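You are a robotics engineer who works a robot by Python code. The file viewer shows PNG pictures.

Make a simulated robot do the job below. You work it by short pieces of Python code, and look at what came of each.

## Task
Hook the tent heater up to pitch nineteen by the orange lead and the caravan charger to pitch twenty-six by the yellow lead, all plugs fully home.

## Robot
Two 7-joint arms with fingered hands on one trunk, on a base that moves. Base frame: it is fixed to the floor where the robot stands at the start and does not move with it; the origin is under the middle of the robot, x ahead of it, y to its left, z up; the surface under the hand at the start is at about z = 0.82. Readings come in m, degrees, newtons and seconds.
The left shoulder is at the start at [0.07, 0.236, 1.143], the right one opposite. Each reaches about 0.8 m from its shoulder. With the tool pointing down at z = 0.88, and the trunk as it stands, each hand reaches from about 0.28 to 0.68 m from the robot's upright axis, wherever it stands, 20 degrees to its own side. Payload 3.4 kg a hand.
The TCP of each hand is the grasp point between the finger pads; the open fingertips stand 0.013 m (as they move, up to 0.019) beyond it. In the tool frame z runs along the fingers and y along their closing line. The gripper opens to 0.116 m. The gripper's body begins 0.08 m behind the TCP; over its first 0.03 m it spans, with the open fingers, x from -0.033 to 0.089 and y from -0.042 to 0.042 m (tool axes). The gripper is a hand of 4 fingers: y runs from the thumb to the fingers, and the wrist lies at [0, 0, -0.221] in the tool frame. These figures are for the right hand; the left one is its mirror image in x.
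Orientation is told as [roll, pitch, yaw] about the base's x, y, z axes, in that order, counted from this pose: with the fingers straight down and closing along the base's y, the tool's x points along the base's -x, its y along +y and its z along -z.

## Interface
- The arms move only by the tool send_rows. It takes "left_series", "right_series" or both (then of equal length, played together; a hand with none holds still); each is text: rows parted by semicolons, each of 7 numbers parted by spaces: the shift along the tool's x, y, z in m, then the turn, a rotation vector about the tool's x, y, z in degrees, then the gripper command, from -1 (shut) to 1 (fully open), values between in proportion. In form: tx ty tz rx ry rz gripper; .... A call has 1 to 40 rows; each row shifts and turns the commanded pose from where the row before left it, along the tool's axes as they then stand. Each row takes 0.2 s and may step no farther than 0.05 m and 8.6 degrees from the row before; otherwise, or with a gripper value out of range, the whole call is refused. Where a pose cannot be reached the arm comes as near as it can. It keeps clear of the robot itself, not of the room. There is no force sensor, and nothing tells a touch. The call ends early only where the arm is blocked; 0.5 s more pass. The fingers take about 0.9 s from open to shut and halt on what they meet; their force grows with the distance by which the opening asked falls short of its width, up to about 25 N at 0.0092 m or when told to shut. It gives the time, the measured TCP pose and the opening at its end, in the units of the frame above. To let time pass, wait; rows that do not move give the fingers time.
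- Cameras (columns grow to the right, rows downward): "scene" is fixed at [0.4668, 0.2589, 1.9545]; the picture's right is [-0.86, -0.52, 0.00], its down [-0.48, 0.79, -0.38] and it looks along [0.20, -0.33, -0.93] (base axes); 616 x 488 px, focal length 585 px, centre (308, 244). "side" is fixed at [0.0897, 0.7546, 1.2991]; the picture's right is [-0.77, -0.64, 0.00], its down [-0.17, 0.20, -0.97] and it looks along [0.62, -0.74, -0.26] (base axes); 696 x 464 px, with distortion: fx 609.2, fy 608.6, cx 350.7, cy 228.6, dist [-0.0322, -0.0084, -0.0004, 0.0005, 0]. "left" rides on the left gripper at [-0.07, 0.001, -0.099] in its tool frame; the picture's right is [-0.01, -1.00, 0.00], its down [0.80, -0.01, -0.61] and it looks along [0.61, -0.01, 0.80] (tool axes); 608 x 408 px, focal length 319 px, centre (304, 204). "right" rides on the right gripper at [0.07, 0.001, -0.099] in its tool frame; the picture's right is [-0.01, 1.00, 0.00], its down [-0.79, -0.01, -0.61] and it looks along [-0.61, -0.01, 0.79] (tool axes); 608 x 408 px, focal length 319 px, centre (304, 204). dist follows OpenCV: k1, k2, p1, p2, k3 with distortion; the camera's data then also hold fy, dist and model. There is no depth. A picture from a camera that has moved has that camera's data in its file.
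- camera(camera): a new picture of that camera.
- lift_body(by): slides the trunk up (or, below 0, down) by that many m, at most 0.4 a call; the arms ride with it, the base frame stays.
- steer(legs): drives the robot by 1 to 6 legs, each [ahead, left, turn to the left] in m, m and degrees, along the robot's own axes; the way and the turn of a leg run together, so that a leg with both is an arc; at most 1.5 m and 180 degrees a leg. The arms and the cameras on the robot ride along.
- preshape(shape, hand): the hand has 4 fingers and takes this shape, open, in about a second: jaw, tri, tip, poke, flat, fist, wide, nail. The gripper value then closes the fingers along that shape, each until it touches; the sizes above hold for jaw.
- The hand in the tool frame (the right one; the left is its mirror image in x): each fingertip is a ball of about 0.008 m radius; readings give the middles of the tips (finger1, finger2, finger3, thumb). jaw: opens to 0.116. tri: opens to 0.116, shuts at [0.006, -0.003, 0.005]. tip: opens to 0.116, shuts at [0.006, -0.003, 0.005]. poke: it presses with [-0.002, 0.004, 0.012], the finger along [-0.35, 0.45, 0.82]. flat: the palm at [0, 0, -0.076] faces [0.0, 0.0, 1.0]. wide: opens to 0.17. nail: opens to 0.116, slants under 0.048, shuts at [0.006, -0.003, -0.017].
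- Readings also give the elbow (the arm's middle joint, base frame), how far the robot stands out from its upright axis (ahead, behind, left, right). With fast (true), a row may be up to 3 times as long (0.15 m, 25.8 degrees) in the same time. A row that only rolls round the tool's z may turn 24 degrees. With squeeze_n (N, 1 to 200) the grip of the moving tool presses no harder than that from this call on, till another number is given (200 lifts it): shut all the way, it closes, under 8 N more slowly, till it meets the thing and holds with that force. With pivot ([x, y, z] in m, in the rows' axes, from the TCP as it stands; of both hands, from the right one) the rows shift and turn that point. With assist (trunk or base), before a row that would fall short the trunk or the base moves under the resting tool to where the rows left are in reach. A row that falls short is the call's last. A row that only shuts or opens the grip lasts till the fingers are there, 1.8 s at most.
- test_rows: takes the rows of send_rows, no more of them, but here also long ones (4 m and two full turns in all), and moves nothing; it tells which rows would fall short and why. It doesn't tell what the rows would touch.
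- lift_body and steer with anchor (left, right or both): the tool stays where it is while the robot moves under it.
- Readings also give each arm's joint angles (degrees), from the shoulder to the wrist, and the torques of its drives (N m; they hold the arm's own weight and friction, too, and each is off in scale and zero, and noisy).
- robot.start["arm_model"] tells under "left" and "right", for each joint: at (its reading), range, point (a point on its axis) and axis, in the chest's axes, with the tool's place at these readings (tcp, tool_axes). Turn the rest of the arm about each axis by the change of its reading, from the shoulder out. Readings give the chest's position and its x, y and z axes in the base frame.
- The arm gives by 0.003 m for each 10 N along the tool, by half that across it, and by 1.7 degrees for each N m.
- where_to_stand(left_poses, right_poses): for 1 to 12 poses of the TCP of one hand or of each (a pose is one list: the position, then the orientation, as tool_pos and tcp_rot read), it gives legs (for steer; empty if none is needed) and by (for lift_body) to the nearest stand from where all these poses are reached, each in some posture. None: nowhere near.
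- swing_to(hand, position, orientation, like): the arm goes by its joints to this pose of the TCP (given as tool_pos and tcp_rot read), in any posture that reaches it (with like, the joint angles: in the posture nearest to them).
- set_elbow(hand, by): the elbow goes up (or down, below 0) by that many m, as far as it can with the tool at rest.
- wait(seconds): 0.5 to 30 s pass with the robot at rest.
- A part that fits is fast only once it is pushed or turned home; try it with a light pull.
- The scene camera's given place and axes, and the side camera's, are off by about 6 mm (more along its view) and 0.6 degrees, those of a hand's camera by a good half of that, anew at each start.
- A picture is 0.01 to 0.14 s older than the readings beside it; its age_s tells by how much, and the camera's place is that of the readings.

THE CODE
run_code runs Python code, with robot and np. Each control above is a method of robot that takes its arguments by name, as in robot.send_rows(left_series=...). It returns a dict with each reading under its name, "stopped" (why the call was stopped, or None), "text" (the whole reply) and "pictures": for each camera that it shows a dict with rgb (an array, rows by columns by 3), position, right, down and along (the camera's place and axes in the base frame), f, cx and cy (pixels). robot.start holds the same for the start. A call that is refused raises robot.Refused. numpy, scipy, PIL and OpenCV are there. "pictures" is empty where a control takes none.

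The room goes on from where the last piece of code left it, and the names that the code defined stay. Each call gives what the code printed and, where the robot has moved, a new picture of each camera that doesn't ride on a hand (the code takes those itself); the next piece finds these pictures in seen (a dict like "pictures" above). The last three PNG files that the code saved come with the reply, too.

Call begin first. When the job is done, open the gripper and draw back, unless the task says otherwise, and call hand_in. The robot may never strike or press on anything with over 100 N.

Request:
begin()

```text
The code runs in /workdir/runs/start0.
time: 0.0
left_tool_pos: [0.3951, 0.1119, 1.2186]
left_tcp_rot: [0.0, 0.1, 0.1]
left_opening: 0.1158
left_shape: jaw
left_fingertips: [[-0.019, 0.0661, 0.0052], [0.019, 0.0658, 0.0054], [0.019, -0.0658, 0.0053], [-0.0187, -0.0659, 0.0054]]
left_joint angles: [127.3, 30.5, -82.8, 87.7, -56.2, 115.2, -22.9]
left_joint torques: [9.42, -0.23, 4.37, -2.73, 0.01, -0.04, -0.07]
left_elbow: [0.2677, 0.3495, 1.3006]
right_tool_pos: [0.3608, -0.1992, 1.2555]
right_tcp_rot: [0.1, 0.0, -0.2]
right_opening: 0.1159
right_shape: jaw
right_fingertips: [[0.0192, 0.0659, 0.0048], [-0.0189, 0.0661, 0.0048], [-0.0194, -0.0658, 0.0047], [0.019, -0.0658, 0.0052]]
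right_joint angles: [-8.7, 146.6, 45.5, 92.0, -30.5, 104.5, 129.6]
right_joint torques: [6.78, 2.56, 3.01, -4.18, 0.02, 0.0, 0.0]
right_elbow: [0.1252, -0.3707, 1.3759]
trunk travel left (down, up): [-0.65, 0.29]
robot x, y, heading: [0.0005, -0.0005, 0.2]
stands out: [0.491, 0.263, 0.418, 0.448]
chest position: [0.0028, 0.0001, 1.1431]
chest axes: [[1.0, 0.0, -0.0022], [0.0, 1.0, 0.0003], [0.0022, -0.0003, 1.0]]
at 0 s; pictures: scene, side
```

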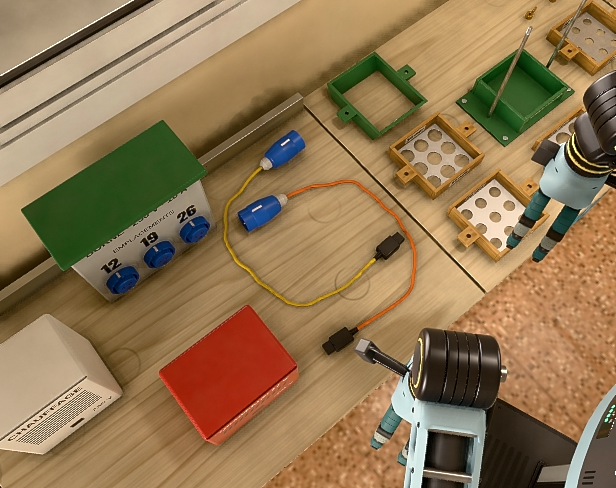

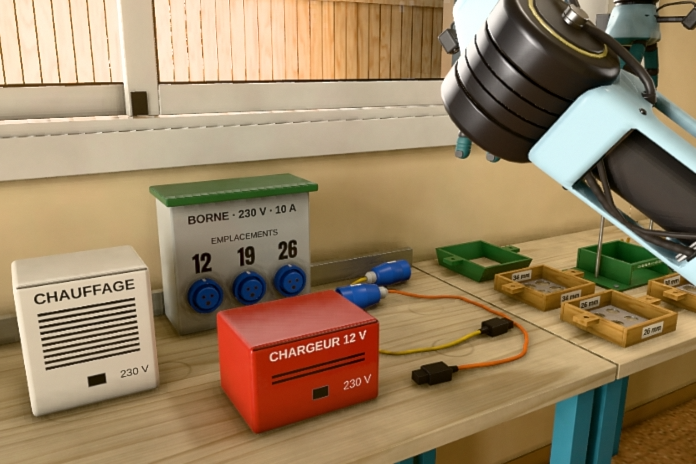

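```python
from PIL import Image
import json
print(robot.start.keys())
print(robot.start['arm_model'])
print(robot.start['text'])
for c in ['left','right']:
    r=robot.camera(camera=c)
    p=r['pictures'][c]
    print({k:v for k,v in p.items() if k!='rgb'})
    Image.fromarray(p['rgb']).save(c+'.png')
for c,p in robot.start['pictures'].items():
    print(c,{k:v for k,v in p.items() if k!='rgb'})
p=robot.start['pictures']['scene']
Image.fromarray(p['rgb']).crop((0,80,460,488)).resize((1380,1224),Image.BICUBIC).save('sc.png')
```

```text
dict_keys(['stopped', 'text', 'time', 'left_tool_pos', 'left_tcp_rot', 'left_opening', 'left_shape', 'left_fingertips', 'left_joint angles', 'left_joint torques', 'left_elbow', 'right_tool_pos', 'right_tcp_rot', 'right_opening', 'right_shape', 'right_fingertips', 'right_joint angles', 'right_joint torques', 'right_elbow', 'trunk travel left (down, up)', 'robot x, y, heading', 'stands out', 'chest position', 'chest axes', 'pictures', 'arm_model'])
{'left': {'at': [127.26, 30.48, -82.77, 87.66, -56.16, 115.16, -22.86], 'range': [[-66.0, 170.0], [-23.0, 147.0], [-147.0, 147.0], [2.0, 144.0], [-164.0, 164.0], [-115.0, 115.0], [-172.0, 172.0]], 'point': [[0.0675, 0.1695, 0.0002], [0.0675, 0.2364, 0.0002], [0.1237, 0.278, 0.0431], [0.2641, 0.3506, 0.1549], [0.3174, 0.2852, 0.2108], [0.3899, 0.1132, 0.2989], [0.3901, 0.1132, 0.2439]], 'axis': [[0.0, -1.0, 0.0003], [-0.6071, 0.0002, 0.7946], [-0.6848, -0.5073, -0.5231], [0.653, -0.1087, -0.7495], [-0.351, 0.8335, -0.4268], [0.921, 0.3894, 0.0029], [-0.0034, 0.0004, 1.0]], 'slides': [False, False, False, False, False, False, False], 'tcp': [0.3906, 0.1131, 0.0775], 'tool_axes': [[-1.0, -0.0011, -0.0034], [-0.0011, 1.0, -0.0004], [0.0034, -0.0004, -1.0]]}, 'right': {'at': [-8.72, 146.55, 45.52, 92.01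, -30.5, 104.51, 129.56], 'range': [[-66.0, 170.0], [-23.0, 147.0], [-147.0, 147.0], [2.0, 144.0], [-164.0, 164.0], [-115.0, 115.0], [-172.0, 172.0]], 'point': [[0.0675, -0.1689, 0.0003], [0.0675, -0.2358, 0.0003], [0.0778, -0.281, 0.068], [0.1232, -0.3694, 0.2341], [0.2, -0.3249, 0.2828], [0.3542, -0.1982, 0.3354], [0.3544, -0.1981, 0.2804]], 'axis': [[0.0, -1.0, 0.0003], [-0.9888, 0.0, 0.1495], [0.1248, -0.551, 0.8252], [-0.6477, 0.5847, 0.4884], [0.7467, 0.6143, 0.2549], [-0.6348, 0.7727, -0.0028], [0.0052, 0.0007, -1.0]], 'slides': [False, False, False, False, False, False, False], 'tcp': [0.3553, -0.198, 0.114], 'tool_axes': [[-1.0, 0.0027, -0.0052], [0.0027, 1.0, 0.0007], [0.0052, 0.0007, -1.0]]}}
time: 0.0
left_tool_pos: [0.3951, 0.1119, 1.2186]
left_tcp_rot: [0.0, 0.1, 0.1]
left_opening: 0.1158
left_shape: jaw
left_fingertips: [[-0.019, 0.0661, 0.0052], [0.019, 0.0658, 0.0054], [0.019, -0.0658, 0.0053], [-0.0187, -0.0659, 0.0054]]
left_joint angles: [127.3, 30.5, -82.8, 87.7, -56.2, 115.2, -22.9]
left_joint torques: [9.42, -0.23, 4.37, -2.73, 0.01, -0.04, -0.07]
left_elbow: [0.2677, 0.3495, 1.3006]
right_tool_pos: [0.3608, -0.1992, 1.2555]
right_tcp_rot: [0.1, 0.0, -0.2]
right_opening: 0.1159
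right_shape: jaw
right_fingertips: [[0.0192, 0.0659, 0.0048], [-0.0189, 0.0661, 0.0048], [-0.0194, -0.0658, 0.0047], [0.019, -0.0658, 0.0052]]
right_joint angles: [-8.7, 146.6, 45.5, 92.0, -30.5, 104.5, 129.6]
right_joint torques: [6.78, 2.56, 3.01, -4.18, 0.02, 0.0, 0.0]
right_elbow: [0.1252, -0.3707, 1.3759]
trunk travel left (down, up): [-0.65, 0.29]
robot x, y, heading: [0.0005, -0.0005, 0.2]
stands out: [0.491, 0.263, 0.418, 0.448]
chest position: [0.0028, 0.0001, 1.1431]
chest axes: [[1.0, 0.0, -0.0022], [0.0, 1.0, 0.0003], [0.0022, -0.0003, 1.0]]
{'position': array([0.4654, 0.1123, 1.3172]), 'right': array([ 9.300e-03, -9.999e-01, -4.000e-04]), 'down': array([-0.7944, -0.0076,  0.6073]), 'along': array([-0.6073, -0.0054, -0.7944]), 'f': 318.9, 'cx': 304.0, 'cy': 204.0, 'age_s': 0.024}
{'position': array([ 0.2904, -0.1983,  1.3527]), 'right': array([0.0109, 0.9999, 0.0015]), 'down': array([ 0.7941, -0.0096,  0.6077]), 'along': array([ 0.6077, -0.0055, -0.7942]), 'f': 318.9, 'cx': 304.0, 'cy': 204.0, 'age_s': 0.028}
scene {'position': array([0.4668, 0.2589, 1.9545]), 'right': array([-0.8566, -0.516 ,  0.    ]), 'down': array([-0.4772,  0.7923, -0.38  ]), 'along': array([ 0.1961, -0.3255, -0.925 ]), 'f': 584.9, 'cx': 308.0, 'cy': 244.0, 'age_s': 0.08}
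right {'position': array([ 0.2904, -0.1983,  1.3527]), 'right': array([0.0109, 0.9999, 0.0015]), 'down': array([ 0.7941, -0.0096,  0.6077]), 'along': array([ 0.6077, -0.0055, -0.7942]), 'f': 318.9, 'cx': 304.0, 'cy': 204.0, 'age_s': 0.028}
left {'position': array([0.4654, 0.1123, 1.3172]), 'right': array([ 9.300e-03, -9.999e-01, -4.000e-04]), 'down': array([-0.7944, -0.0076,  0.6073]), 'along': array([-0.6073, -0.0054, -0.7944]), 'f': 318.9, 'cx': 304.0, 'cy': 204.0, 'age_s': 0.024}
side {'position': array([0.0897, 0.7546, 1.2991]), 'right': array([-0.7676, -0.6409,  0.    ]), 'down': array([-0.1657,  0.1985, -0.966 ]), 'along': array([ 0.6191, -0.7415, -0.2586]), 'f': 609.2, 'cx': 350.7, 'cy': 228.6, 'fy': 608.6, 'dist': array([-0.0322, -0.0084, -0.0004,  0.0005,  0.    ]), 'model': 'radial', 'age_s': 0.061}
at 0 s; pictures: left.png, right.png, sc.png
```

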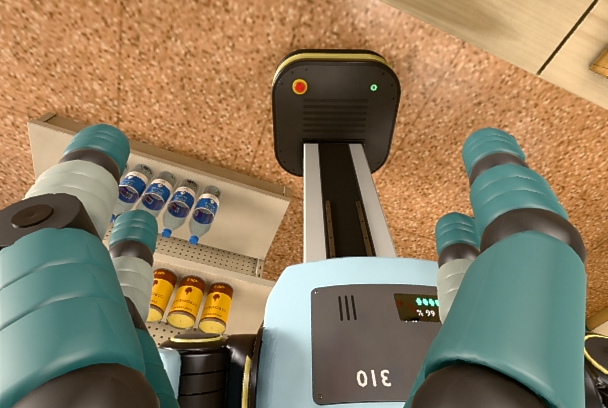

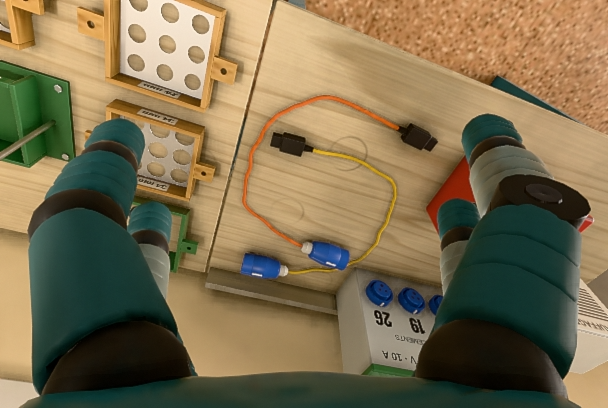

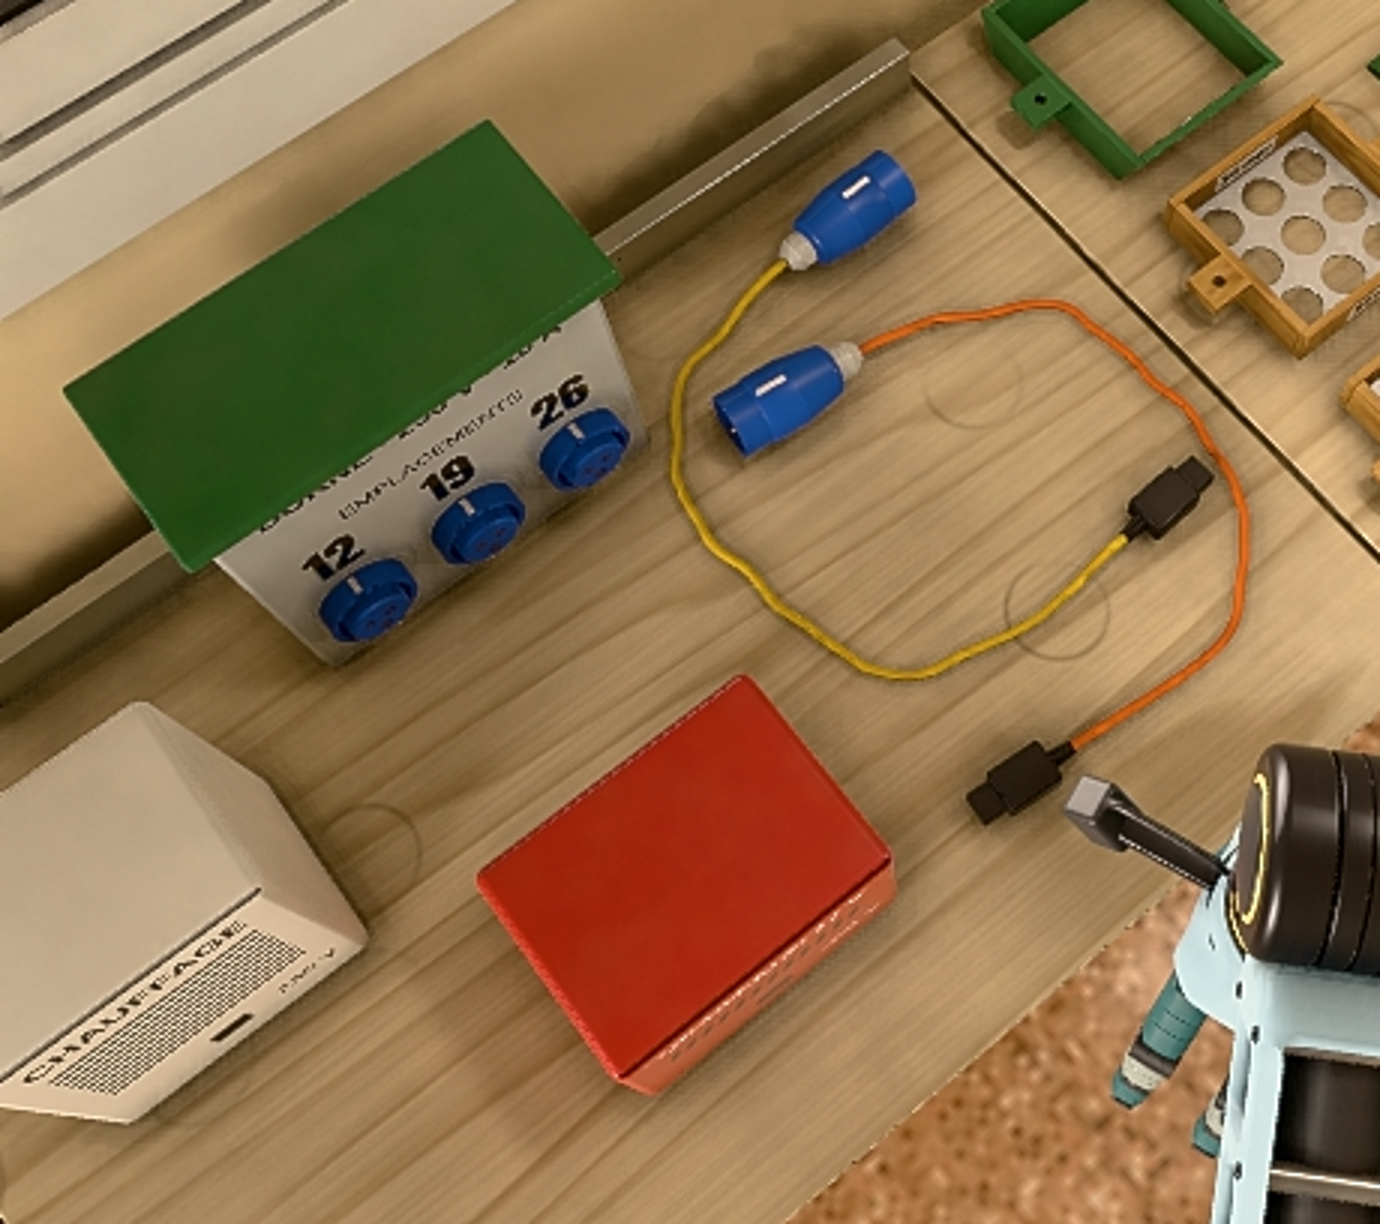

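```python
import cv2
from scipy.spatial.transform import Rotation as Rot
np.set_printoptions(precision=4,suppress=True,linewidth=150)
R0=np.diag([-1.,1,-1])
def rpy2R(rpy): return Rot.from_euler('xyz',rpy,degrees=True).as_matrix()@R0
def R2rpy(R): return Rot.from_matrix(R@R0.T).as_euler('xyz',degrees=True)
def camK(p):
    return np.array([[p['f'],0,p['cx']],[0,p.get('fy',p['f']),p['cy']],[0,0,1.]]), np.array(p.get('dist',np.zeros(5)),float)
def camR(p):
    M=np.array([p['right'],p['down'],p['along']],float).T
    U,S,Vt=np.linalg.svd(M); return U@Vt
def ray(p,uv):
    K,d=camK(p)
    x=cv2.undistortPoints(np.array([[uv]],float),K,d)[0,0]
    v=camR(p)@np.array([x[0],x[1],1]); return np.array(p['position'],float),v/np.linalg.norm(v)
def onz(p,uv,z):
    o,v=ray(p,uv); return o+v*(z-o[2])/v[2]
def proj(p,X):
    K,d=camK(p); X=np.atleast_2d(np.array(X,float))
    Xc=(X-np.array(p['position']))@camR(p)
    return cv2.projectPoints(Xc,np.zeros(3),np.zeros(3),K,d)[0][:,0].squeeze()
def tri(*obs):
    A=np.zeros((3,3));b=np.zeros(3)
    for p,uv in obs:
        o,v=ray(p,uv); M=np.eye(3)-np.outer(v,v); A+=M;b+=M@o
    X=np.linalg.solve(A,b)
    return X,[np.round(proj(p,X)-np.array(uv),1) for p,uv in obs]
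def crop(p,box,s,name,grid=0):
    im=Image.fromarray(p['rgb']).crop(box); im=im.resize((im.width*s,im.height*s),Image.BICUBIC)
    a=np.array(im)
    if grid:
        for u in range((box[0]//grid+1)*grid,box[2],grid):
            x=int((u-box[0]+.5)*s); cv2.line(a,(x,0),(x,8),(255,255,0),1); cv2.putText(a,str(u),(x+2,20),0,.4,(255,255,0),1)
        for v in range((box[1]//grid+1)*grid,box[3],grid):
            y=int((v-box[1]+.5)*s); cv2.line(a,(0,y),(8,y),(255,255,0),1); cv2.putText(a,str(v),(10,y+4),0,.4,(255,255,0),1)
    Image.fromarray(a).save(name)
S0=robot.start['pictures']
sc,sd,rc=S0['scene'],S0['side'],S0['right']
print('s12',tri((sc,(124,283)),(sd,(207,297))))
print('s19',tri((sc,(162,258)),(sd,(252,289)),(rc,(411,297))))
print('s26',tri((sc,(198,233)),(sd,(293,281)),(rc,(379,290))))
print('orange blue',tri((sc,(260,212)),(sd,(358,295)),(rc,(328,255))))
print('yellow blue',tri((sc,(285,149)),(sd,(392,272)),(rc,(261,266))))
print('orange iec',tri((sc,(341,339)),(sd,(436,373)),(rc,(416,136))))
print('yellow iec',tri((sc,(389,246)),(sd,(495,326)),(rc,(292,144))))
print('heater inlet',tri((sc,(77,422)),(sd,(97,380))))
print('charger corners',tri((sc,(296,366)),(sd,(378,320))),tri((sc,(207,439)),(sd,(252,350))),tri((sc,(160,373)),(sd,(217,313))),tri((sc,(247,305)),(sd,(336,289))))
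print('heater',tri((sc,(122,394)),(sd,(158,386))),tri((sc,(43,454)),(sd,(35,416))))
print('post',tri((sc,(111,301)),(sd,(181,336))),tri((sc,(206,173)),(sd,(318,184))),tri((sc,(63,269)),(sd,(166,201))))
print('edge',onz(sc,(485,292),.82),onz(sc,(240,487),.82))
crop(sd,(0,150,360,440),4,'a.png',20)
crop(sd,(300,230,560,420),5,'b.png',20)
crop(rc,(220,80,470,380),4,'c.png',20)
```

```text
s12 (array([0.9478, 0.1345, 0.897 ]), [array([ 1.2, -0.3]), array([-1.3, -0.2])])
s19 (array([0.921 , 0.0507, 0.8919]), [array([ 1.5, -2.7]), array([-0.9,  1.3]), array([1.8, 0.1])])
s26 (array([ 0.8913, -0.0285,  0.8931]), [array([ 1.3, -2.6]), array([-0.7,  1.1]), array([ 1.8, -0.2])])
orange blue (array([ 0.8247, -0.146 ,  0.8464]), [array([ 1.4, -1.6]), array([-0.9,  0.7]), array([ 1.2, -0. ])])
yellow blue (array([ 0.8573, -0.3025,  0.8481]), [array([ 2.6, -1.1]), array([-2.2,  0.2]), array([ 0.8, -0.2])])
orange iec (array([ 0.5446, -0.    ,  0.8275]), [array([1.3, 0.2]), array([-0.4,  0.8]), array([-0.1,  1.4])])
yellow iec (array([ 0.5563, -0.2218,  0.8288]), [array([1.5, 0. ]), array([-0.9,  0.6]), array([0.2, 0.9])])
heater inlet (array([0.8762, 0.3849, 0.8609]), [array([-0.4,  0.1]), array([0.5, 0.1])])
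charger corners (array([0.5804, 0.1078, 0.9459]), [array([ 0.8, -0.1]), array([-0.9, -0. ])]) (array([0.6449, 0.2863, 0.9455]), [array([-0.6,  0.2]), array([0.8, 0.1])]) (array([0.7751, 0.2397, 0.9464]), [array([-0.8,  0.2]), array([0.9, 0.1])]) (array([0.7086, 0.0585, 0.9484]), [array([ 2.8, -0.4]), array([-3.1, -0.2])])
heater (array([0.8485, 0.3051, 0.8272]), [array([-0.1,  0. ]), array([0.1, 0. ])]) (array([0.9063, 0.465 , 0.8268]), [array([-0.9,  0.4]), array([1.2, 0.1])])
post (array([0.9818, 0.1708, 0.8228]), [array([ 0.3, -0.1]), array([-0.3, -0. ])]) (array([ 0.864 , -0.0717,  1.0838]), [array([ 1.9, -0.2]), array([-1.7, -0.1])]) (array([0.9636, 0.1894, 1.0807]), [array([-0.5,  0.1]), array([0.5, 0.1])])
edge [ 0.3454 -0.2354  0.82  ] [0.5688 0.3256 0.82  ]
at 0 s; pictures: a.png, b.png, c.png
```

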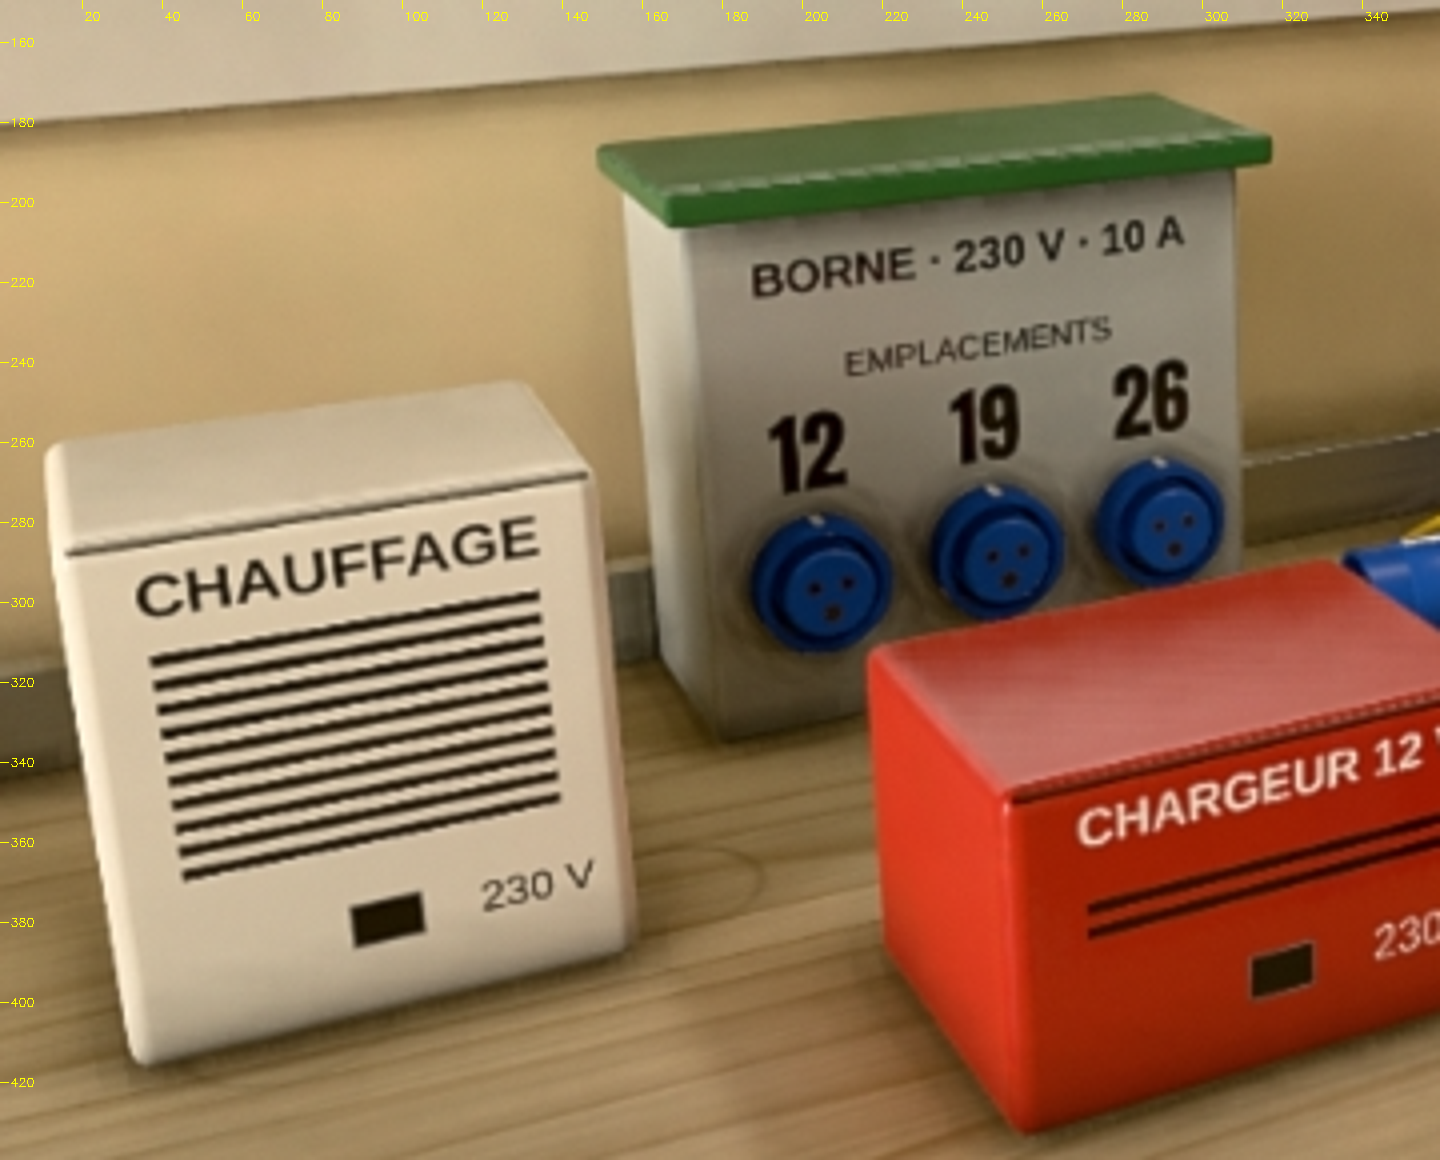

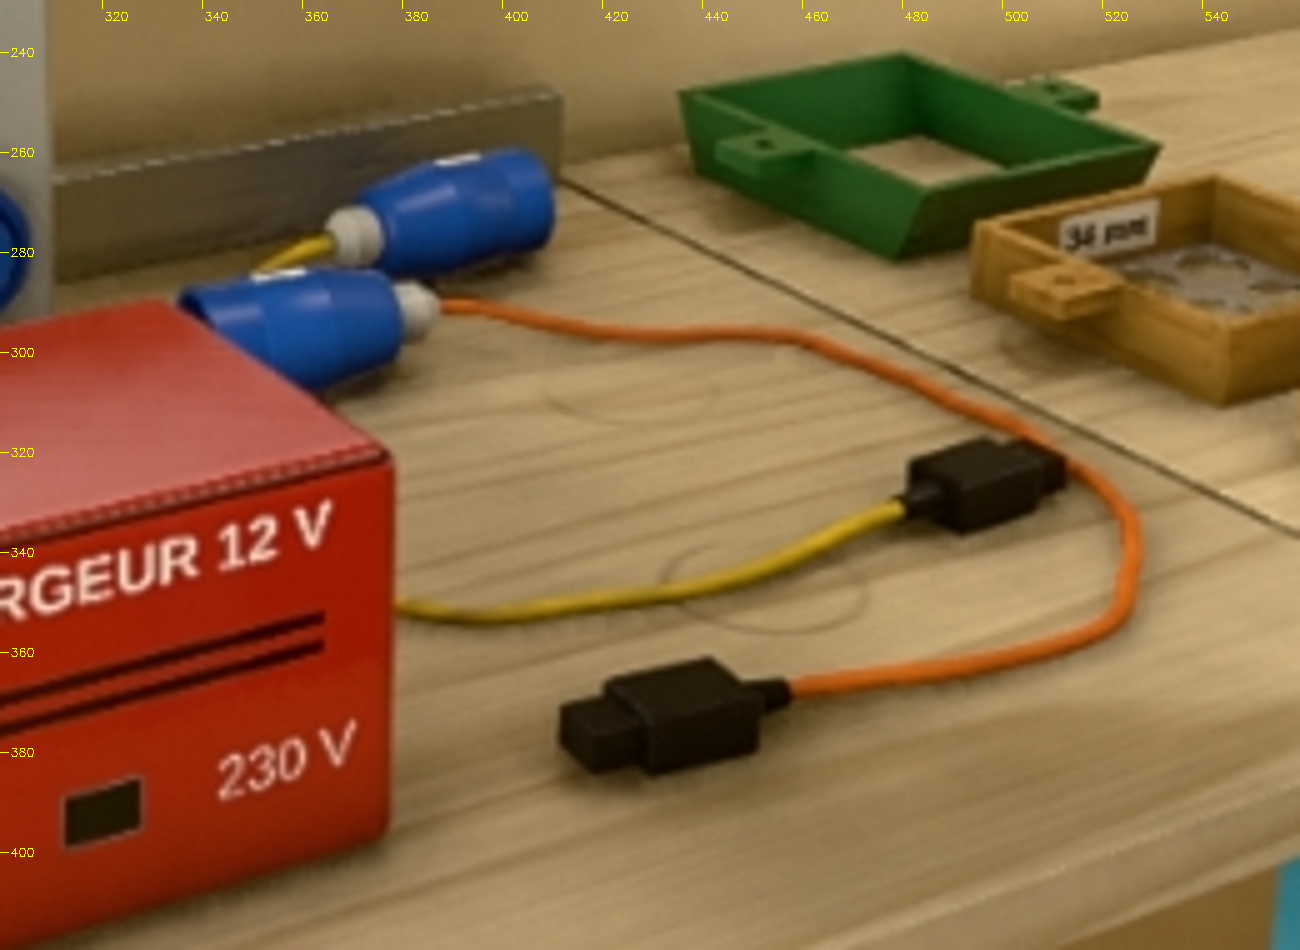

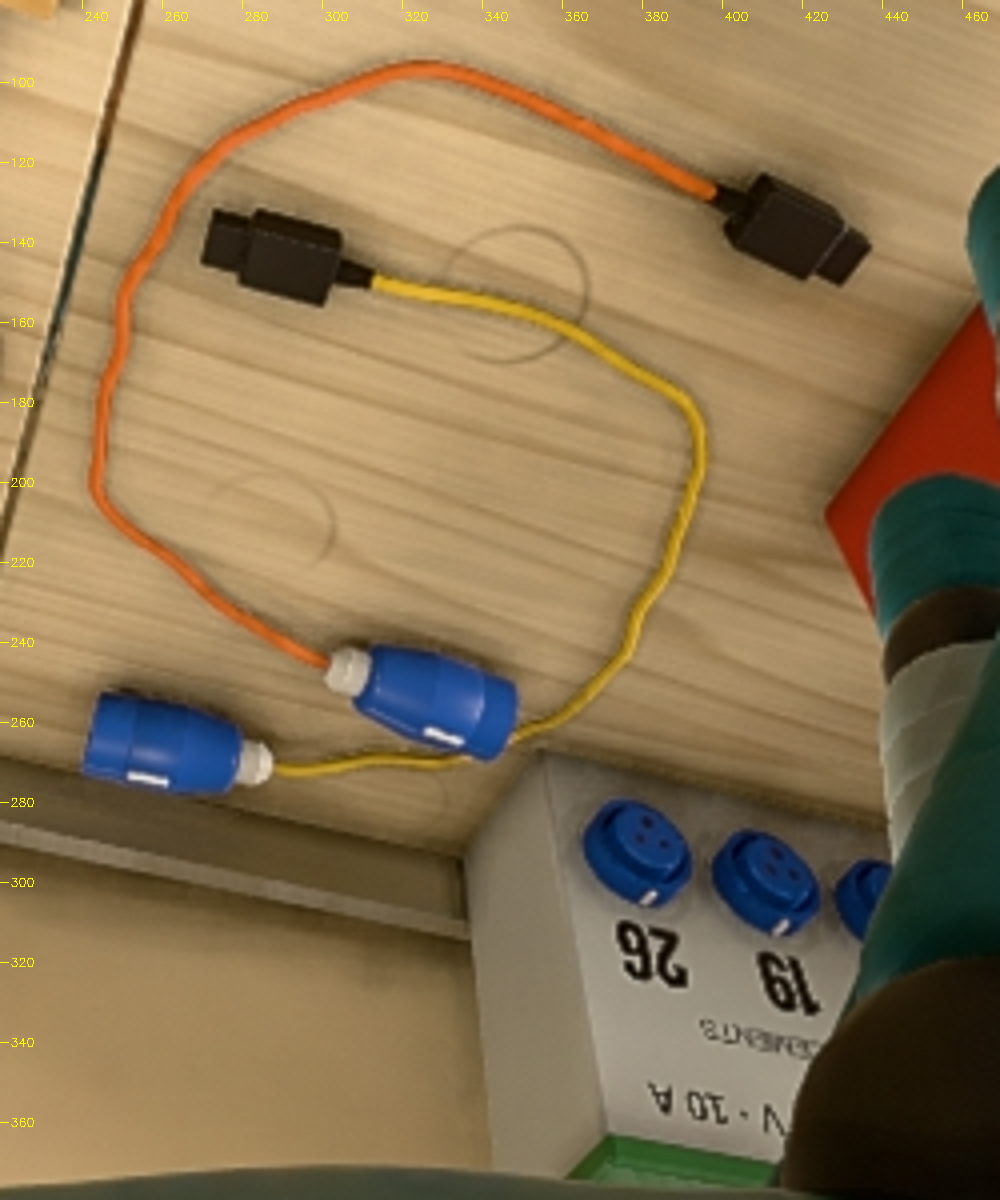

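```python
TH=-20.0
RT=Rot.from_euler('z',TH,degrees=True).as_matrix()
def T(X): return np.array(X,float)@RT      # base->table
def B(X): return np.array(X,float)@RT.T    # table->base
lc=S0['left']
for n,uv,z in [('shelf corner',(290,200),0.15),('shelf corner2',(28,120),0.15),('base fl',(277,62),0.25),('base fr',(395,58),0.25),('base rl',(276,170),0.25),('base rr',(398,170),0.25)]:
    print(n,onz(lc,uv,z),T(onz(lc,uv,z)))
oc=[(287,195),(310,186),(350,181),(375,200),(398,216),(412,245),(412,285),(400,302),(358,328)]
yc=[(262,167),(240,192),(227,210),(226,240),(238,262),(262,284),(290,303),(305,305),(340,290),(376,260)]
for c in (oc,yc):
    P=np.array([T(onz(sc,uv,.825)) for uv in c]); print(P[:,:2].round(3).tolist(),np.linalg.norm(np.diff(P,axis=0),axis=1).sum())
print('edge',[T(onz(sc,uv,.82)) for uv in [(485,292),(400,360),(240,487)]],[T(onz(rc,uv,.82)) for uv in [(306,8),(470,76),(600,128)]],[T(onz(sd,uv,.82)) for uv in [(615,365),(330,463)]])
print('rail',T(tri((sc,(301,95)),(sd,(412,248)),(rc,(207,283)))[0]))
AM=robot.start['arm_model']
def fk(h,q,allp=False):
    m=AM[h]; R=np.eye(3); t=np.zeros(3); pts=[]; axs=[]
    for i in range(7):
        a=np.array(m['axis'][i]); a/=np.linalg.norm(a); p=np.array(m['point'][i])
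        pts.append(R@p+t); axs.append(R@a)
        Ri=Rot.from_rotvec(a*np.radians(q[i]-m['at'][i])).as_matrix()
        t=R@(p-Ri@p)+t; R=R@Ri
    P=R@np.array(m['tcp'])+t; Q=R@np.array(m['tool_axes']).T
    return (P,Q,np.array(pts),np.array(axs)) if allp else (P,Q)
for h in ['left','right']:
    print(fk(h,AM[h]['at'])[0]+robot.start['chest position'])
```

```text
shelf corner [-0.4045  0.1685  0.15  ] [-0.4377  0.02    0.15  ]
shelf corner2 [-0.0314  1.1669  0.15  ] [-0.4286  1.0858  0.15  ]
base fl [0.2105 0.1952 0.25  ] [0.131  0.2554 0.25  ]
base fr [ 0.2257 -0.1735  0.25  ] [ 0.2714 -0.0858  0.25  ]
base rl [-0.1848  0.2157  0.25  ] [-0.2474  0.1395  0.25  ]
base rr [-0.1802 -0.2594  0.25  ] [-0.0806 -0.3054  0.25  ]
[[0.829, 0.075], [0.814, 0.022], [0.769, -0.054], [0.7, -0.065], [0.641, -0.078], [0.573, -0.056], [0.508, 0.004], [0.497, 0.047], [0.51, 0.147]] 0.5783492698069397
[[0.918, 0.075], [0.898, 0.149], [0.881, 0.197], [0.826, 0.239], [0.771, 0.249], [0.701, 0.239], [0.634, 0.22], [0.612, 0.199], [0.592, 0.124], [0.595, 0.025]] 0.6003624974585451
edge [array([ 0.4051, -0.1031,  0.82  ]), array([0.4114, 0.1241, 0.82  ]), array([0.4232, 0.5005, 0.82  ])] [array([ 0.391 , -0.0655,  0.82  ]), array([0.3918, 0.2151, 0.82  ]), array([0.3898, 0.4901, 0.82  ])] [array([ 0.3941, -0.0978,  0.82  ]), array([0.4062, 0.433 , 0.82  ])]
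rail [ 0.986  -0.0997  0.8681]
[0.3934 0.1132 1.2206]
[ 0.3581 -0.1979  1.2571]
at 0 s; pictures: none, as the robot has not moved
```

```python
from scipy.optimize import least_squares
def handR(h,ang,tilt,camfront=True):
    # ang: plug direction in table frame (deg from +u), tilt from vertical; returns base-frame R
    d=B([np.cos(np.radians(ang)),np.sin(np.radians(ang)),0]); up=np.array([0,0,1.]); a=np.radians(tilt)
    z=d*np.sin(a)-up*np.cos(a); c=d*np.cos(a)+up*np.sin(a)
    if not camfront: c=-c
    x=c if h=='right' else -c
    return np.array([x,np.cross(z,x),z]).T
def ik(h,P,R,base,n=12,seed=0,q0=None):
    # base=(u,v,heading in table frame, chest z)
    Rc=Rot.from_euler('z',TH+base[2],degrees=True).as_matrix(); c=B([base[0],base[1],base[3]])
    Pc=(P-c)@Rc; Q=Rc.T@R
    rg=np.array(AM[h]['range']); mid=rg.mean(1); hw=(rg[:,1]-rg[:,0])/2
    def f(q):
        p,r=fk(h,q)
        return np.r_[(p-Pc)*100,Rot.from_matrix(r@Q.T).as_rotvec()*30,0.3*((q-mid)/hw)**3]
    rs=np.random.RandomState(seed); out=[]
    for i in range(n):
        s=least_squares(f,(mid+hw*rs.uniform(-.8,.8,7)) if (q0 is None or i) else np.clip(q0,rg[:,0]+.1,rg[:,1]-.1),bounds=(rg[:,0],rg[:,1]),max_nfev=40,x_scale=50)
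        if np.abs(s.fun[:6]).max()<0.1:
            pts=fk(h,s.x,True)[2]
            out.append((round(float(np.min(hw-np.abs(s.x-mid))),0),s.x.round(0),T(Rc@pts[3]+c).round(2)))
    out.sort(key=lambda t:-t[0]); return out
import time
t0=time.time()
tests=[('ob grasp',[.825,.14,.85],90,30),('ob ins',[.80,.363,.895],0,30),('yb grasp',[.909,.01,.85],-90,30),('yb ins',[.80,.278,.895],0,30),('oi grasp',[.512,.186,.835],80,25),('yi ins',[.48,.395,.86],0,25)]
for h,bs in [('right',(.15,.35,0,1.14)),('left',(.15,0.0,0,1.14))]:
  for n,p,a,t in tests:
    o=ik(h,B(p),handR(h,a,t),bs,n=4); print(h,n,o[:2])
print(time.time()-t0)
```

```text
right ob grasp []
right ob ins [(25.0, array([  88.,    2.,  -99.,   56., -113.,   66.,  -28.]), array([0.49, 0.13, 1.13])), (22.0, array([ 70.,  -1., -65.,  56.,  36., -79., 141.]), array([0.48, 0.15, 1.06]))]
right yb grasp []
right yb ins [(42.0, array([  85.,   19.,  -93.,   71., -118.,   67.,  -31.]), array([0.48, 0.05, 1.12])), (33.0, array([ 64.,  13., -59.,  71.,  36., -82., 136.]), array([0.47, 0.07, 1.03]))]
right oi grasp [(14.0, array([  40.,   71.,  -58.,  130., -100.,   64., -118.]), array([ 0.3 , -0.14,  1.07])), (14.0, array([ 18.,  64., -34., 130.,  75., -74.,  59.]), array([ 0.28, -0.12,  1.02]))]
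right yi ins [(3.0, array([ -9., -20., -54., 120., 139., 108., -60.]), array([0.19, 0.23, 0.89]))]
left ob grasp []
left ob ins [(55.0, array([  77.,   55.,  -81.,   76., -109.,   59.,  -66.]), array([0.4 , 0.44, 1.11])), (48.0, array([ 62.,  51., -57.,  76.,  61., -67., 110.]), array([0.39, 0.43, 1.07]))]
left yb grasp []
left yb ins [(51.0, array([  82.,   48.,  -89.,   81., -113.,   61.,  -51.]), array([0.42, 0.42, 1.11])), (41.0, array([ 60.,  42., -54.,  81.,  51., -74., 120.]), array([0.41, 0.4 , 1.05]))]
left oi grasp []
left yi ins [(2.0, array([  47.,  119.,  -76.,  142., -116.,   38.,  -50.]), array([0.14, 0.49, 1.22])), (2.0, array([ 54., 118., -82., 142.,  64., -41., 128.]), array([0.14, 0.49, 1.2 ]))]
7.12976861000061
at 0 s; pictures: none, as the robot has not moved
```

```python
ST={'r':robot.start}
def upd(r):
    ST['r']=r
    if r.get('stopped'): print('STOPPED:',r['stopped'])
    return r
def pose(h,r=None):
    r=r or ST['r']; return np.array(r[h+'_tool_pos'],float),rpy2R(r[h+'_tcp_rot'])
def basepose():
    x,y,a=ST['r']['robot x, y, heading']; t=T([x,y,0]); return np.array([t[0],t[1],a-TH])
def leg_to(u,v,hd):
    # two legs: straight shift then turn
    x,y,a=ST['r']['robot x, y, heading']
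    d=B([u,v,0])-np.array([x,y,0]); d=d@Rot.from_euler('z',a,degrees=True).as_matrix()
    return [[float(d[0]),float(d[1]),0.0],[0.0,0.0,float(hd+TH-a)]]
def show(h='right'):
    r=ST['r'];P,R=pose(h)
    print(h,'T',T(P),'z',T(R[:,2]).round(3),'x',T(R[:,0]).round(3),'open',r[h+'_opening'],'q',r[h+'_joint angles'],'elbow',T(r[h+'_elbow']).round(3),'base',basepose().round(3),'chest z',r['chest position'][2],'t',r['time'])
for n,p,a,t,bs in [('ob grasp',[.825,.14,.85],90,30,(.14,.28,45,1.14)),('ob ins',[.80,.363,.895],0,30,(.14,.28,45,1.14)),('ob pre',[.76,.363,.895],0,30,(.14,.28,45,1.14)),('yb grasp',[.909,.01,.85],-90,30,(.17,.25,55,1.14)),('yb ins',[.80,.278,.895],0,30,(.17,.25,55,1.14))]:
    print(n,ik('right',B(p),handR('right',a,t),bs,n=6)[:3])
L=leg_to(.13,.28,45);print(L)
r=upd(robot.steer(legs=L)); print(r['text'])
show();show('left')
```

```text
ob grasp [(31.0, array([ 63.,  97., -86.,  73., 133., -63.,   5.]), array([ 0.55, -0.04,  1.14])), (28.0, array([-18.,  63.,  34.,  73.,  91., -87.,  15.]), array([ 0.53, -0.02,  1.03])), (20.0, array([-33., 121., -35.,  73.,  15.,  54., 152.]), array([0.59, 0.05, 1.23]))]
ob ins [(35.0, array([  82.,   70.,  -90.,  106., -125.,   80.,   -5.]), array([0.61, 0.07, 1.12])), (20.0, array([ -46.,  127.,   24.,  106., -106.,   56.,    8.]), array([0.61, 0.11, 1.24])), (14.0, array([ 32.,  55., -26., 106.,  34., -97., 158.]), array([0.59, 0.09, 1.01]))]
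ob pre [(21.0, array([ -44.,  126.,   23.,  114., -110.,   60.,   15.]), array([0.6 , 0.11, 1.25])), (11.0, array([ 24., -12.,  19., 114., 148., 102., -78.]), array([0.42, 0.29, 0.9 ])), (9.0, array([  27.,   54.,  -24.,  114.,   33., -102.,  163.]), array([0.58, 0.08, 1.  ]))]
yb grasp [(47.0, array([ 75.,  25.,  96.,  64.,  77.,  68., -30.]), array([0.65, 0.27, 1.08])), (24.0, array([  -7.,   98.,  -26.,   64.,   85.,  -78., -148.]), array([0.64, 0.04, 1.16])), (23.0, array([105.,  35., 124.,  64.,  22.,  49., -11.]), array([0.66, 0.24, 1.18]))]
yb ins [(17.0, array([  16.,  112.,  -38.,  127., -118.,   61.,    7.]), array([0.61, 0.02, 1.23])), (17.0, array([  16.,  112.,  -38.,  127., -118.,   61.,    7.]), array([0.61, 0.02, 1.23])), (10.0, array([ 26., -13.,  45., 127., 148., 101., -99.]), array([0.45, 0.31, 0.91]))]
[[0.21818933705021068, 0.21839102278240274, 0.0], [0.0, 0.0, 24.8]]
time: 3.5
left_tool_pos: [0.5197, 0.4883, 1.2193]
left_tcp_rot: [0.0, 0.1, 25.1]
left_opening: 0.1158
left_shape: jaw
left_fingertips: [[-0.019, 0.0661, 0.0052], [0.019, 0.0658, 0.0054], [0.019, -0.0658, 0.0053], [-0.0187, -0.0659, 0.0054]]
left_joint angles: [127.2, 30.5, -82.8, 87.7, -56.1, 115.1, -22.8]
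left_joint torques: [9.19, -0.44, 4.05, -3.09, -0.04, 0.06, -0.1]
left_elbow: [0.3047, 0.6497, 1.2968]
right_tool_pos: [0.62, 0.1919, 1.2553]
right_tcp_rot: [0.1, 0.0, 25.0]
right_opening: 0.1159
right_shape: jaw
right_fingertips: [[0.0192, 0.0659, 0.0048], [-0.0189, 0.0661, 0.0048], [-0.0194, -0.0658, 0.0047], [0.019, -0.0658, 0.0052]]
right_joint angles: [-8.8, 146.6, 45.5, 91.9, -30.4, 104.6, 129.5]
right_joint torques: [6.12, 2.93, 2.98, -4.41, 0.04, -0.01, -0.05]
right_elbow: [0.4763, -0.0625, 1.3772]
trunk travel left (down, up): [-0.65, 0.29]
robot x, y, heading: [0.2084, 0.22, 25.0]
stands out: [0.491, 0.263, 0.417, 0.448]
chest position: [0.2125, 0.2198, 1.143]
chest axes: [[0.9057, 0.4239, -0.002], [-0.4239, 0.9057, 0.0008], [0.0021, 0.0001, 1.0]]
right T [0.517  0.3924 1.2553] z [-0.001  0.001 -1.   ] x [-0.707 -0.707  0.   ] open 0.1159 q [-8.8, 146.6, 45.5, 91.9, -30.4, 104.6, 129.5] elbow [0.469 0.104 1.377] base [ 0.121  0.278 45.   ] chest z 1.143 t 3.5
left T [0.3213 0.6366 1.2193] z [-0.001 -0.001 -1.   ] x [-0.706 -0.708  0.002] open 0.1158 q [127.2, 30.5, -82.8, 87.7, -56.1, 115.1, -22.8] elbow [0.064 0.715 1.297] base [ 0.121  0.278 45.   ] chest z 1.143 t 3.5
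at 3 s; pictures: scene, side
```

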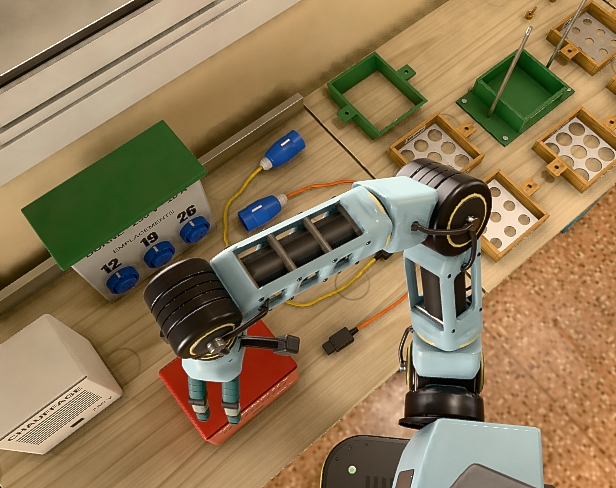

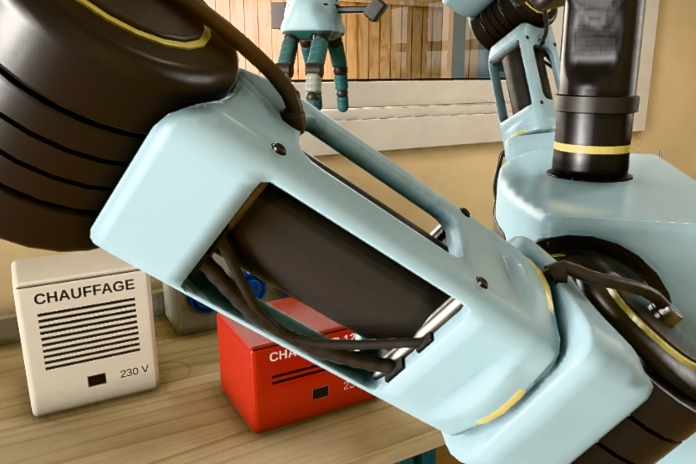

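```python
CMD={}; GR={'left':1.0,'right':1.0}
def sync(h): CMD[h]=pose(h)
def mkrows(P0,Rm0,way,g,step=0.04,astep=7.5):
    rows=[];P,R=P0.copy(),Rm0.copy()
    for (P1,R1) in way:
        rv=Rot.from_matrix(R.T@R1).as_rotvec(); Ps,Rs=P.copy(),R.copy()
        n=max(1,int(np.ceil(max(np.linalg.norm(P1-P)/step,np.degrees(np.linalg.norm(rv))/astep)-1e-6)))
        for i in range(1,n+1):
            Pn=Ps+(P1-Ps)*i/n; Rn=Rs@Rot.from_rotvec(rv*i/n).as_matrix()
            rows.append(list(R.T@(Pn-P))+list(np.degrees(Rot.from_matrix(R.T@Rn).as_rotvec()))+[g]); P,R=Pn,Rn
    return rows
def fmt(rows): return '; '.join(' '.join('%.5f'%x for x in r) for r in rows)
def go(h,way,g=None,step=0.04,astep=7.5,test=False,**kw):
    # way: list of (table-frame pos, base-frame R or None)
    if g is None: g=GR[h]
    P0,Rm0=CMD[h]; w=[];Rl=Rm0
    for p,R in way:
        Rl=Rl if R is None else R; w.append((B(p),Rl))
    rows=mkrows(P0,Rm0,w,g,step,astep)
    if test: return robot.test_rows(**{h+'_series':fmt(rows)})['text']
    GR[h]=g
    for i in range(0,len(rows),40):
        r=upd(robot.send_rows(**{h+'_series':fmt(rows[i:i+40])},**kw))
        if r.get('stopped'):
            sync(h); print(r['text'][:400]); return r
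    CMD[h]=w[-1]
    P,R=pose(h); print('err mm',(T(P-w[-1][0])*1000).round(1),'deg',T(np.degrees(Rot.from_matrix(R@w[-1][1].T).as_rotvec())).round(2))
    return r
def grip(h,g,n=1,**kw):
    GR[h]=g; r=upd(robot.send_rows(**{h+'_series':fmt([[0]*6+[g]]*n)},**kw)); print('opening',r[h+'_opening'],r[h+'_fingertips']); return r
def swing(h,p,R,like=None):
    kw={} if like is None else {'like':[float(x) for x in like]}
    r=upd(robot.swing_to(hand=h,position=[float(x) for x in B(p)],orientation=[float(x) for x in R2rpy(R)],**kw)); sync(h); show(h); return r
PICS={}
def snap(c,name=None,save=True):
    r=robot.camera(camera=c); p=dict(r['pictures'][c])
    if 'right_tool_pos' in r: ST['r']=r
    if c in('left','right'): p['pose']=pose(c)
    if name:
        PICS[name]=p
        if save: Image.fromarray(p['rgb']).resize((p['rgb'].shape[1]*2,p['rgb'].shape[0]*2),Image.BICUBIC).save(name+'.png')
    return p
sync('left');sync('right')
bs=(*basepose(),1.143)
for p,t in [([.08,.72,.92],45),([0.0,.60,.55],15)]:
    print(ik('left',B(p),handR('left',45,t),bs,n=6)[:3])
```

```text
[]
[(16.0, array([-50.,  49., -23., 108.,  -5., -34., 147.]), array([-0.23,  0.55,  1.  ])), (15.0, array([  20.,   68., -110.,  108.,  -21.,  -42., -157.]), array([-0.15,  0.69,  1.02])), (3.0, array([ -55.,    3.,   12.,  108., -161.,   40., -106.]), array([-0.16,  0.36,  0.96]))]
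at 3 s; pictures: none, as the robot has not moved
```

```python
def fkw(h,q,base=None):
    if base is None: base=(*basepose(),ST['r']['chest position'][2])
    Rc=Rot.from_euler('z',TH+base[2],degrees=True).as_matrix(); c=B([base[0],base[1],base[3]])
    P,Q,pts,ax=fk(h,q,True)
    return T(Rc@P+c),Rc@Q,T(pts@Rc.T+c)
for q in [(0,20,0,30,0,0,0),(-10,20,-10,45,-30,30,-20),(0,25,-20,40,-50,40,-20)]:
    P,Q,pts=fkw('left',q); print(q,P,T(Q[:,2]),pts[3],pts[5])
q0=np.array(ST['r']['left_joint angles']);q1=np.array((-10,25,-10,45,-50,30,-20))
for s in np.linspace(0,1,8):
    P,Q,pts=fkw('left',q0+(q1-q0)*s); print(round(s,2),P,pts[3],pts[5])
```

```text
(0, 20, 0, 30, 0, 0, 0) [0.0113 0.8616 0.446 ] [ 0.1457  0.564  -0.8128] [-0.0442  0.5796  0.8862] [-0.021   0.7367  0.626 ]
(-10, 20, -10, 45, -30, 30, -20) [0.1623 0.7614 0.4961] [ 0.744   0.3525 -0.5677] [-0.0733  0.5439  0.8834] [-0.0024  0.6834  0.6218]
(0, 25, -20, 40, -50, 40, -20) [0.2003 0.7492 0.5058] [ 0.7974  0.0412 -0.6021] [-0.0548  0.5877  0.8912] [0.0237 0.74   0.639 ]
0.0 [0.3169 0.634  1.22  ] [0.0595 0.7128 1.2977] [0.3165 0.634  1.4414]
0.14 [0.3855 0.6198 1.1746] [0.0894 0.7392 1.2279] [0.3546 0.7089 1.3749]
0.29 [0.4443 0.6268 1.1328] [0.1015 0.7489 1.1484] [0.3764 0.7816 1.2759]
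0.43 [0.4886 0.6661 1.0722] [0.0943 0.7403 1.0675] [0.3719 0.8392 1.1457]
0.57 [0.5015 0.7293 0.9686] [0.0684 0.714  0.9941] [0.3312 0.8684 0.9947]
0.71 [0.457  0.7893 0.8153] [0.0262 0.6722 0.9362] [0.2484 0.8585 0.8421]
0.86 [0.3316 0.8107 0.6356] [-0.0278  0.6192  0.9006] [0.1245 0.8056 0.7136]
1.0 [0.1201 0.7681 0.4822] [-0.0879  0.5607  0.892 ] [-0.0307  0.7149  0.6354]
at 3 s; pictures: none, as the robot has not moved
```

```python
for q in [(85,45,-75,75,-60,70,-25),(30,45,-45,55,-50,40,-20),(-5,22,-15,35,-50,25,-20)]:
    P,Q,pts=fkw('left',q); print(q,P,T(Q[:,2]),pts[3],pts[5])
for q in [(70,70,-75,65,-60,65,-25),(20,55,-45,45,-50,35,-20),(-5,22,-15,35,-50,25,-20)]:
    P,Q,pts=fkw('left',q); print(q,P,T(Q[:,2]),pts[3],pts[5])
```

```text
(85, 45, -75, 75, -60, 70, -25) [0.4428 0.7863 1.0318] [ 0.6065 -0.4063 -0.6834] [0.0288 0.7663 1.1324] [0.3086 0.8763 1.1831]
(30, 45, -45, 55, -50, 40, -20) [0.3249 0.9128 0.7204] [ 0.8564 -0.0025 -0.5163] [-0.0392  0.7056  0.9736] [0.1353 0.9134 0.8347]
(-5, 22, -15, 35, -50, 25, -20) [0.108 0.746 0.44 ] [ 0.578   0.2262 -0.7841] [-0.0622  0.5645  0.8853] [-0.02    0.6959  0.6135]
(70, 70, -75, 65, -60, 65, -25) [0.2122 0.9863 0.8998] [ 0.6121 -0.0635 -0.7882] [-0.0925  0.7493  1.1094] [0.0766 1.0004 1.0743]
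(20, 55, -45, 45, -50, 35, -20) [0.1097 0.9813 0.6318] [ 0.5954  0.23   -0.7698] [-0.0933  0.6987  0.9871] [-0.0222  0.9303  0.8022]
(-5, 22, -15, 35, -50, 25, -20) [0.108 0.746 0.44 ] [ 0.578   0.2262 -0.7841] [-0.0622  0.5645  0.8853] [-0.02    0.6959  0.6135]
at 3 s; pictures: none, as the robot has not moved
```

```python
for q in [(100,55,-80,78,-60,90,-25),(70,70,-75,65,-60,65,-25),(20,55,-45,45,-50,35,-20),(-5,22,-15,35,-50,25,-20)]:
    P,Q,pts=fkw('left',q); print(P)
    swing('left',P,Q,like=q)
p=snap('right','r1')
```

```text
[0.3329 0.8208 1.0951]
left T [0.3317 0.8185 1.0957] z [ 0.439 -0.334 -0.834] x [-0.212 -0.941  0.266] open 0.1158 q [100.4, 56.4, -80.5, 80.2, -59.5, 89.3, -24.5] elbow [-0.024  0.767  1.179] base [ 0.121  0.278 45.   ] chest z 1.1444 t 5.7
[0.2122 0.9863 0.9012]
left T [0.2117 0.9872 0.9012] z [ 0.61  -0.067 -0.79 ] x [ 0.439 -0.801  0.407] open 0.1158 q [76.5, 71.7, -83.2, 66.7, -56.8, 64.2, -25.2] elbow [-0.092  0.751  1.117] base [ 0.121  0.278 45.   ] chest z 1.1395 t 7.1
[0.1097 0.9813 0.6283]
left T [0.108  0.9813 0.6284] z [ 0.599  0.229 -0.767] x [ 0.801 -0.157  0.578] open 0.1158 q [19.8, 56.4, -47.0, 46.3, -46.5, 34.1, -21.5] elbow [-0.095  0.699  0.99 ] base [ 0.121  0.278 45.   ] chest z 1.1383 t 9.2
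[0.108  0.746  0.4353]
left T [0.1085 0.7464 0.4358] z [ 0.58   0.225 -0.783] x [0.614 0.51  0.602] open 0.1158 q [-5.4, 22.4, -15.4, 35.4, -48.6, 25.2, -20.9] elbow [-0.061  0.561  0.882] base [ 0.121  0.278 45.   ] chest z 1.1382 t 11.4
at 11 s; pictures: scene, side, r1.png
```

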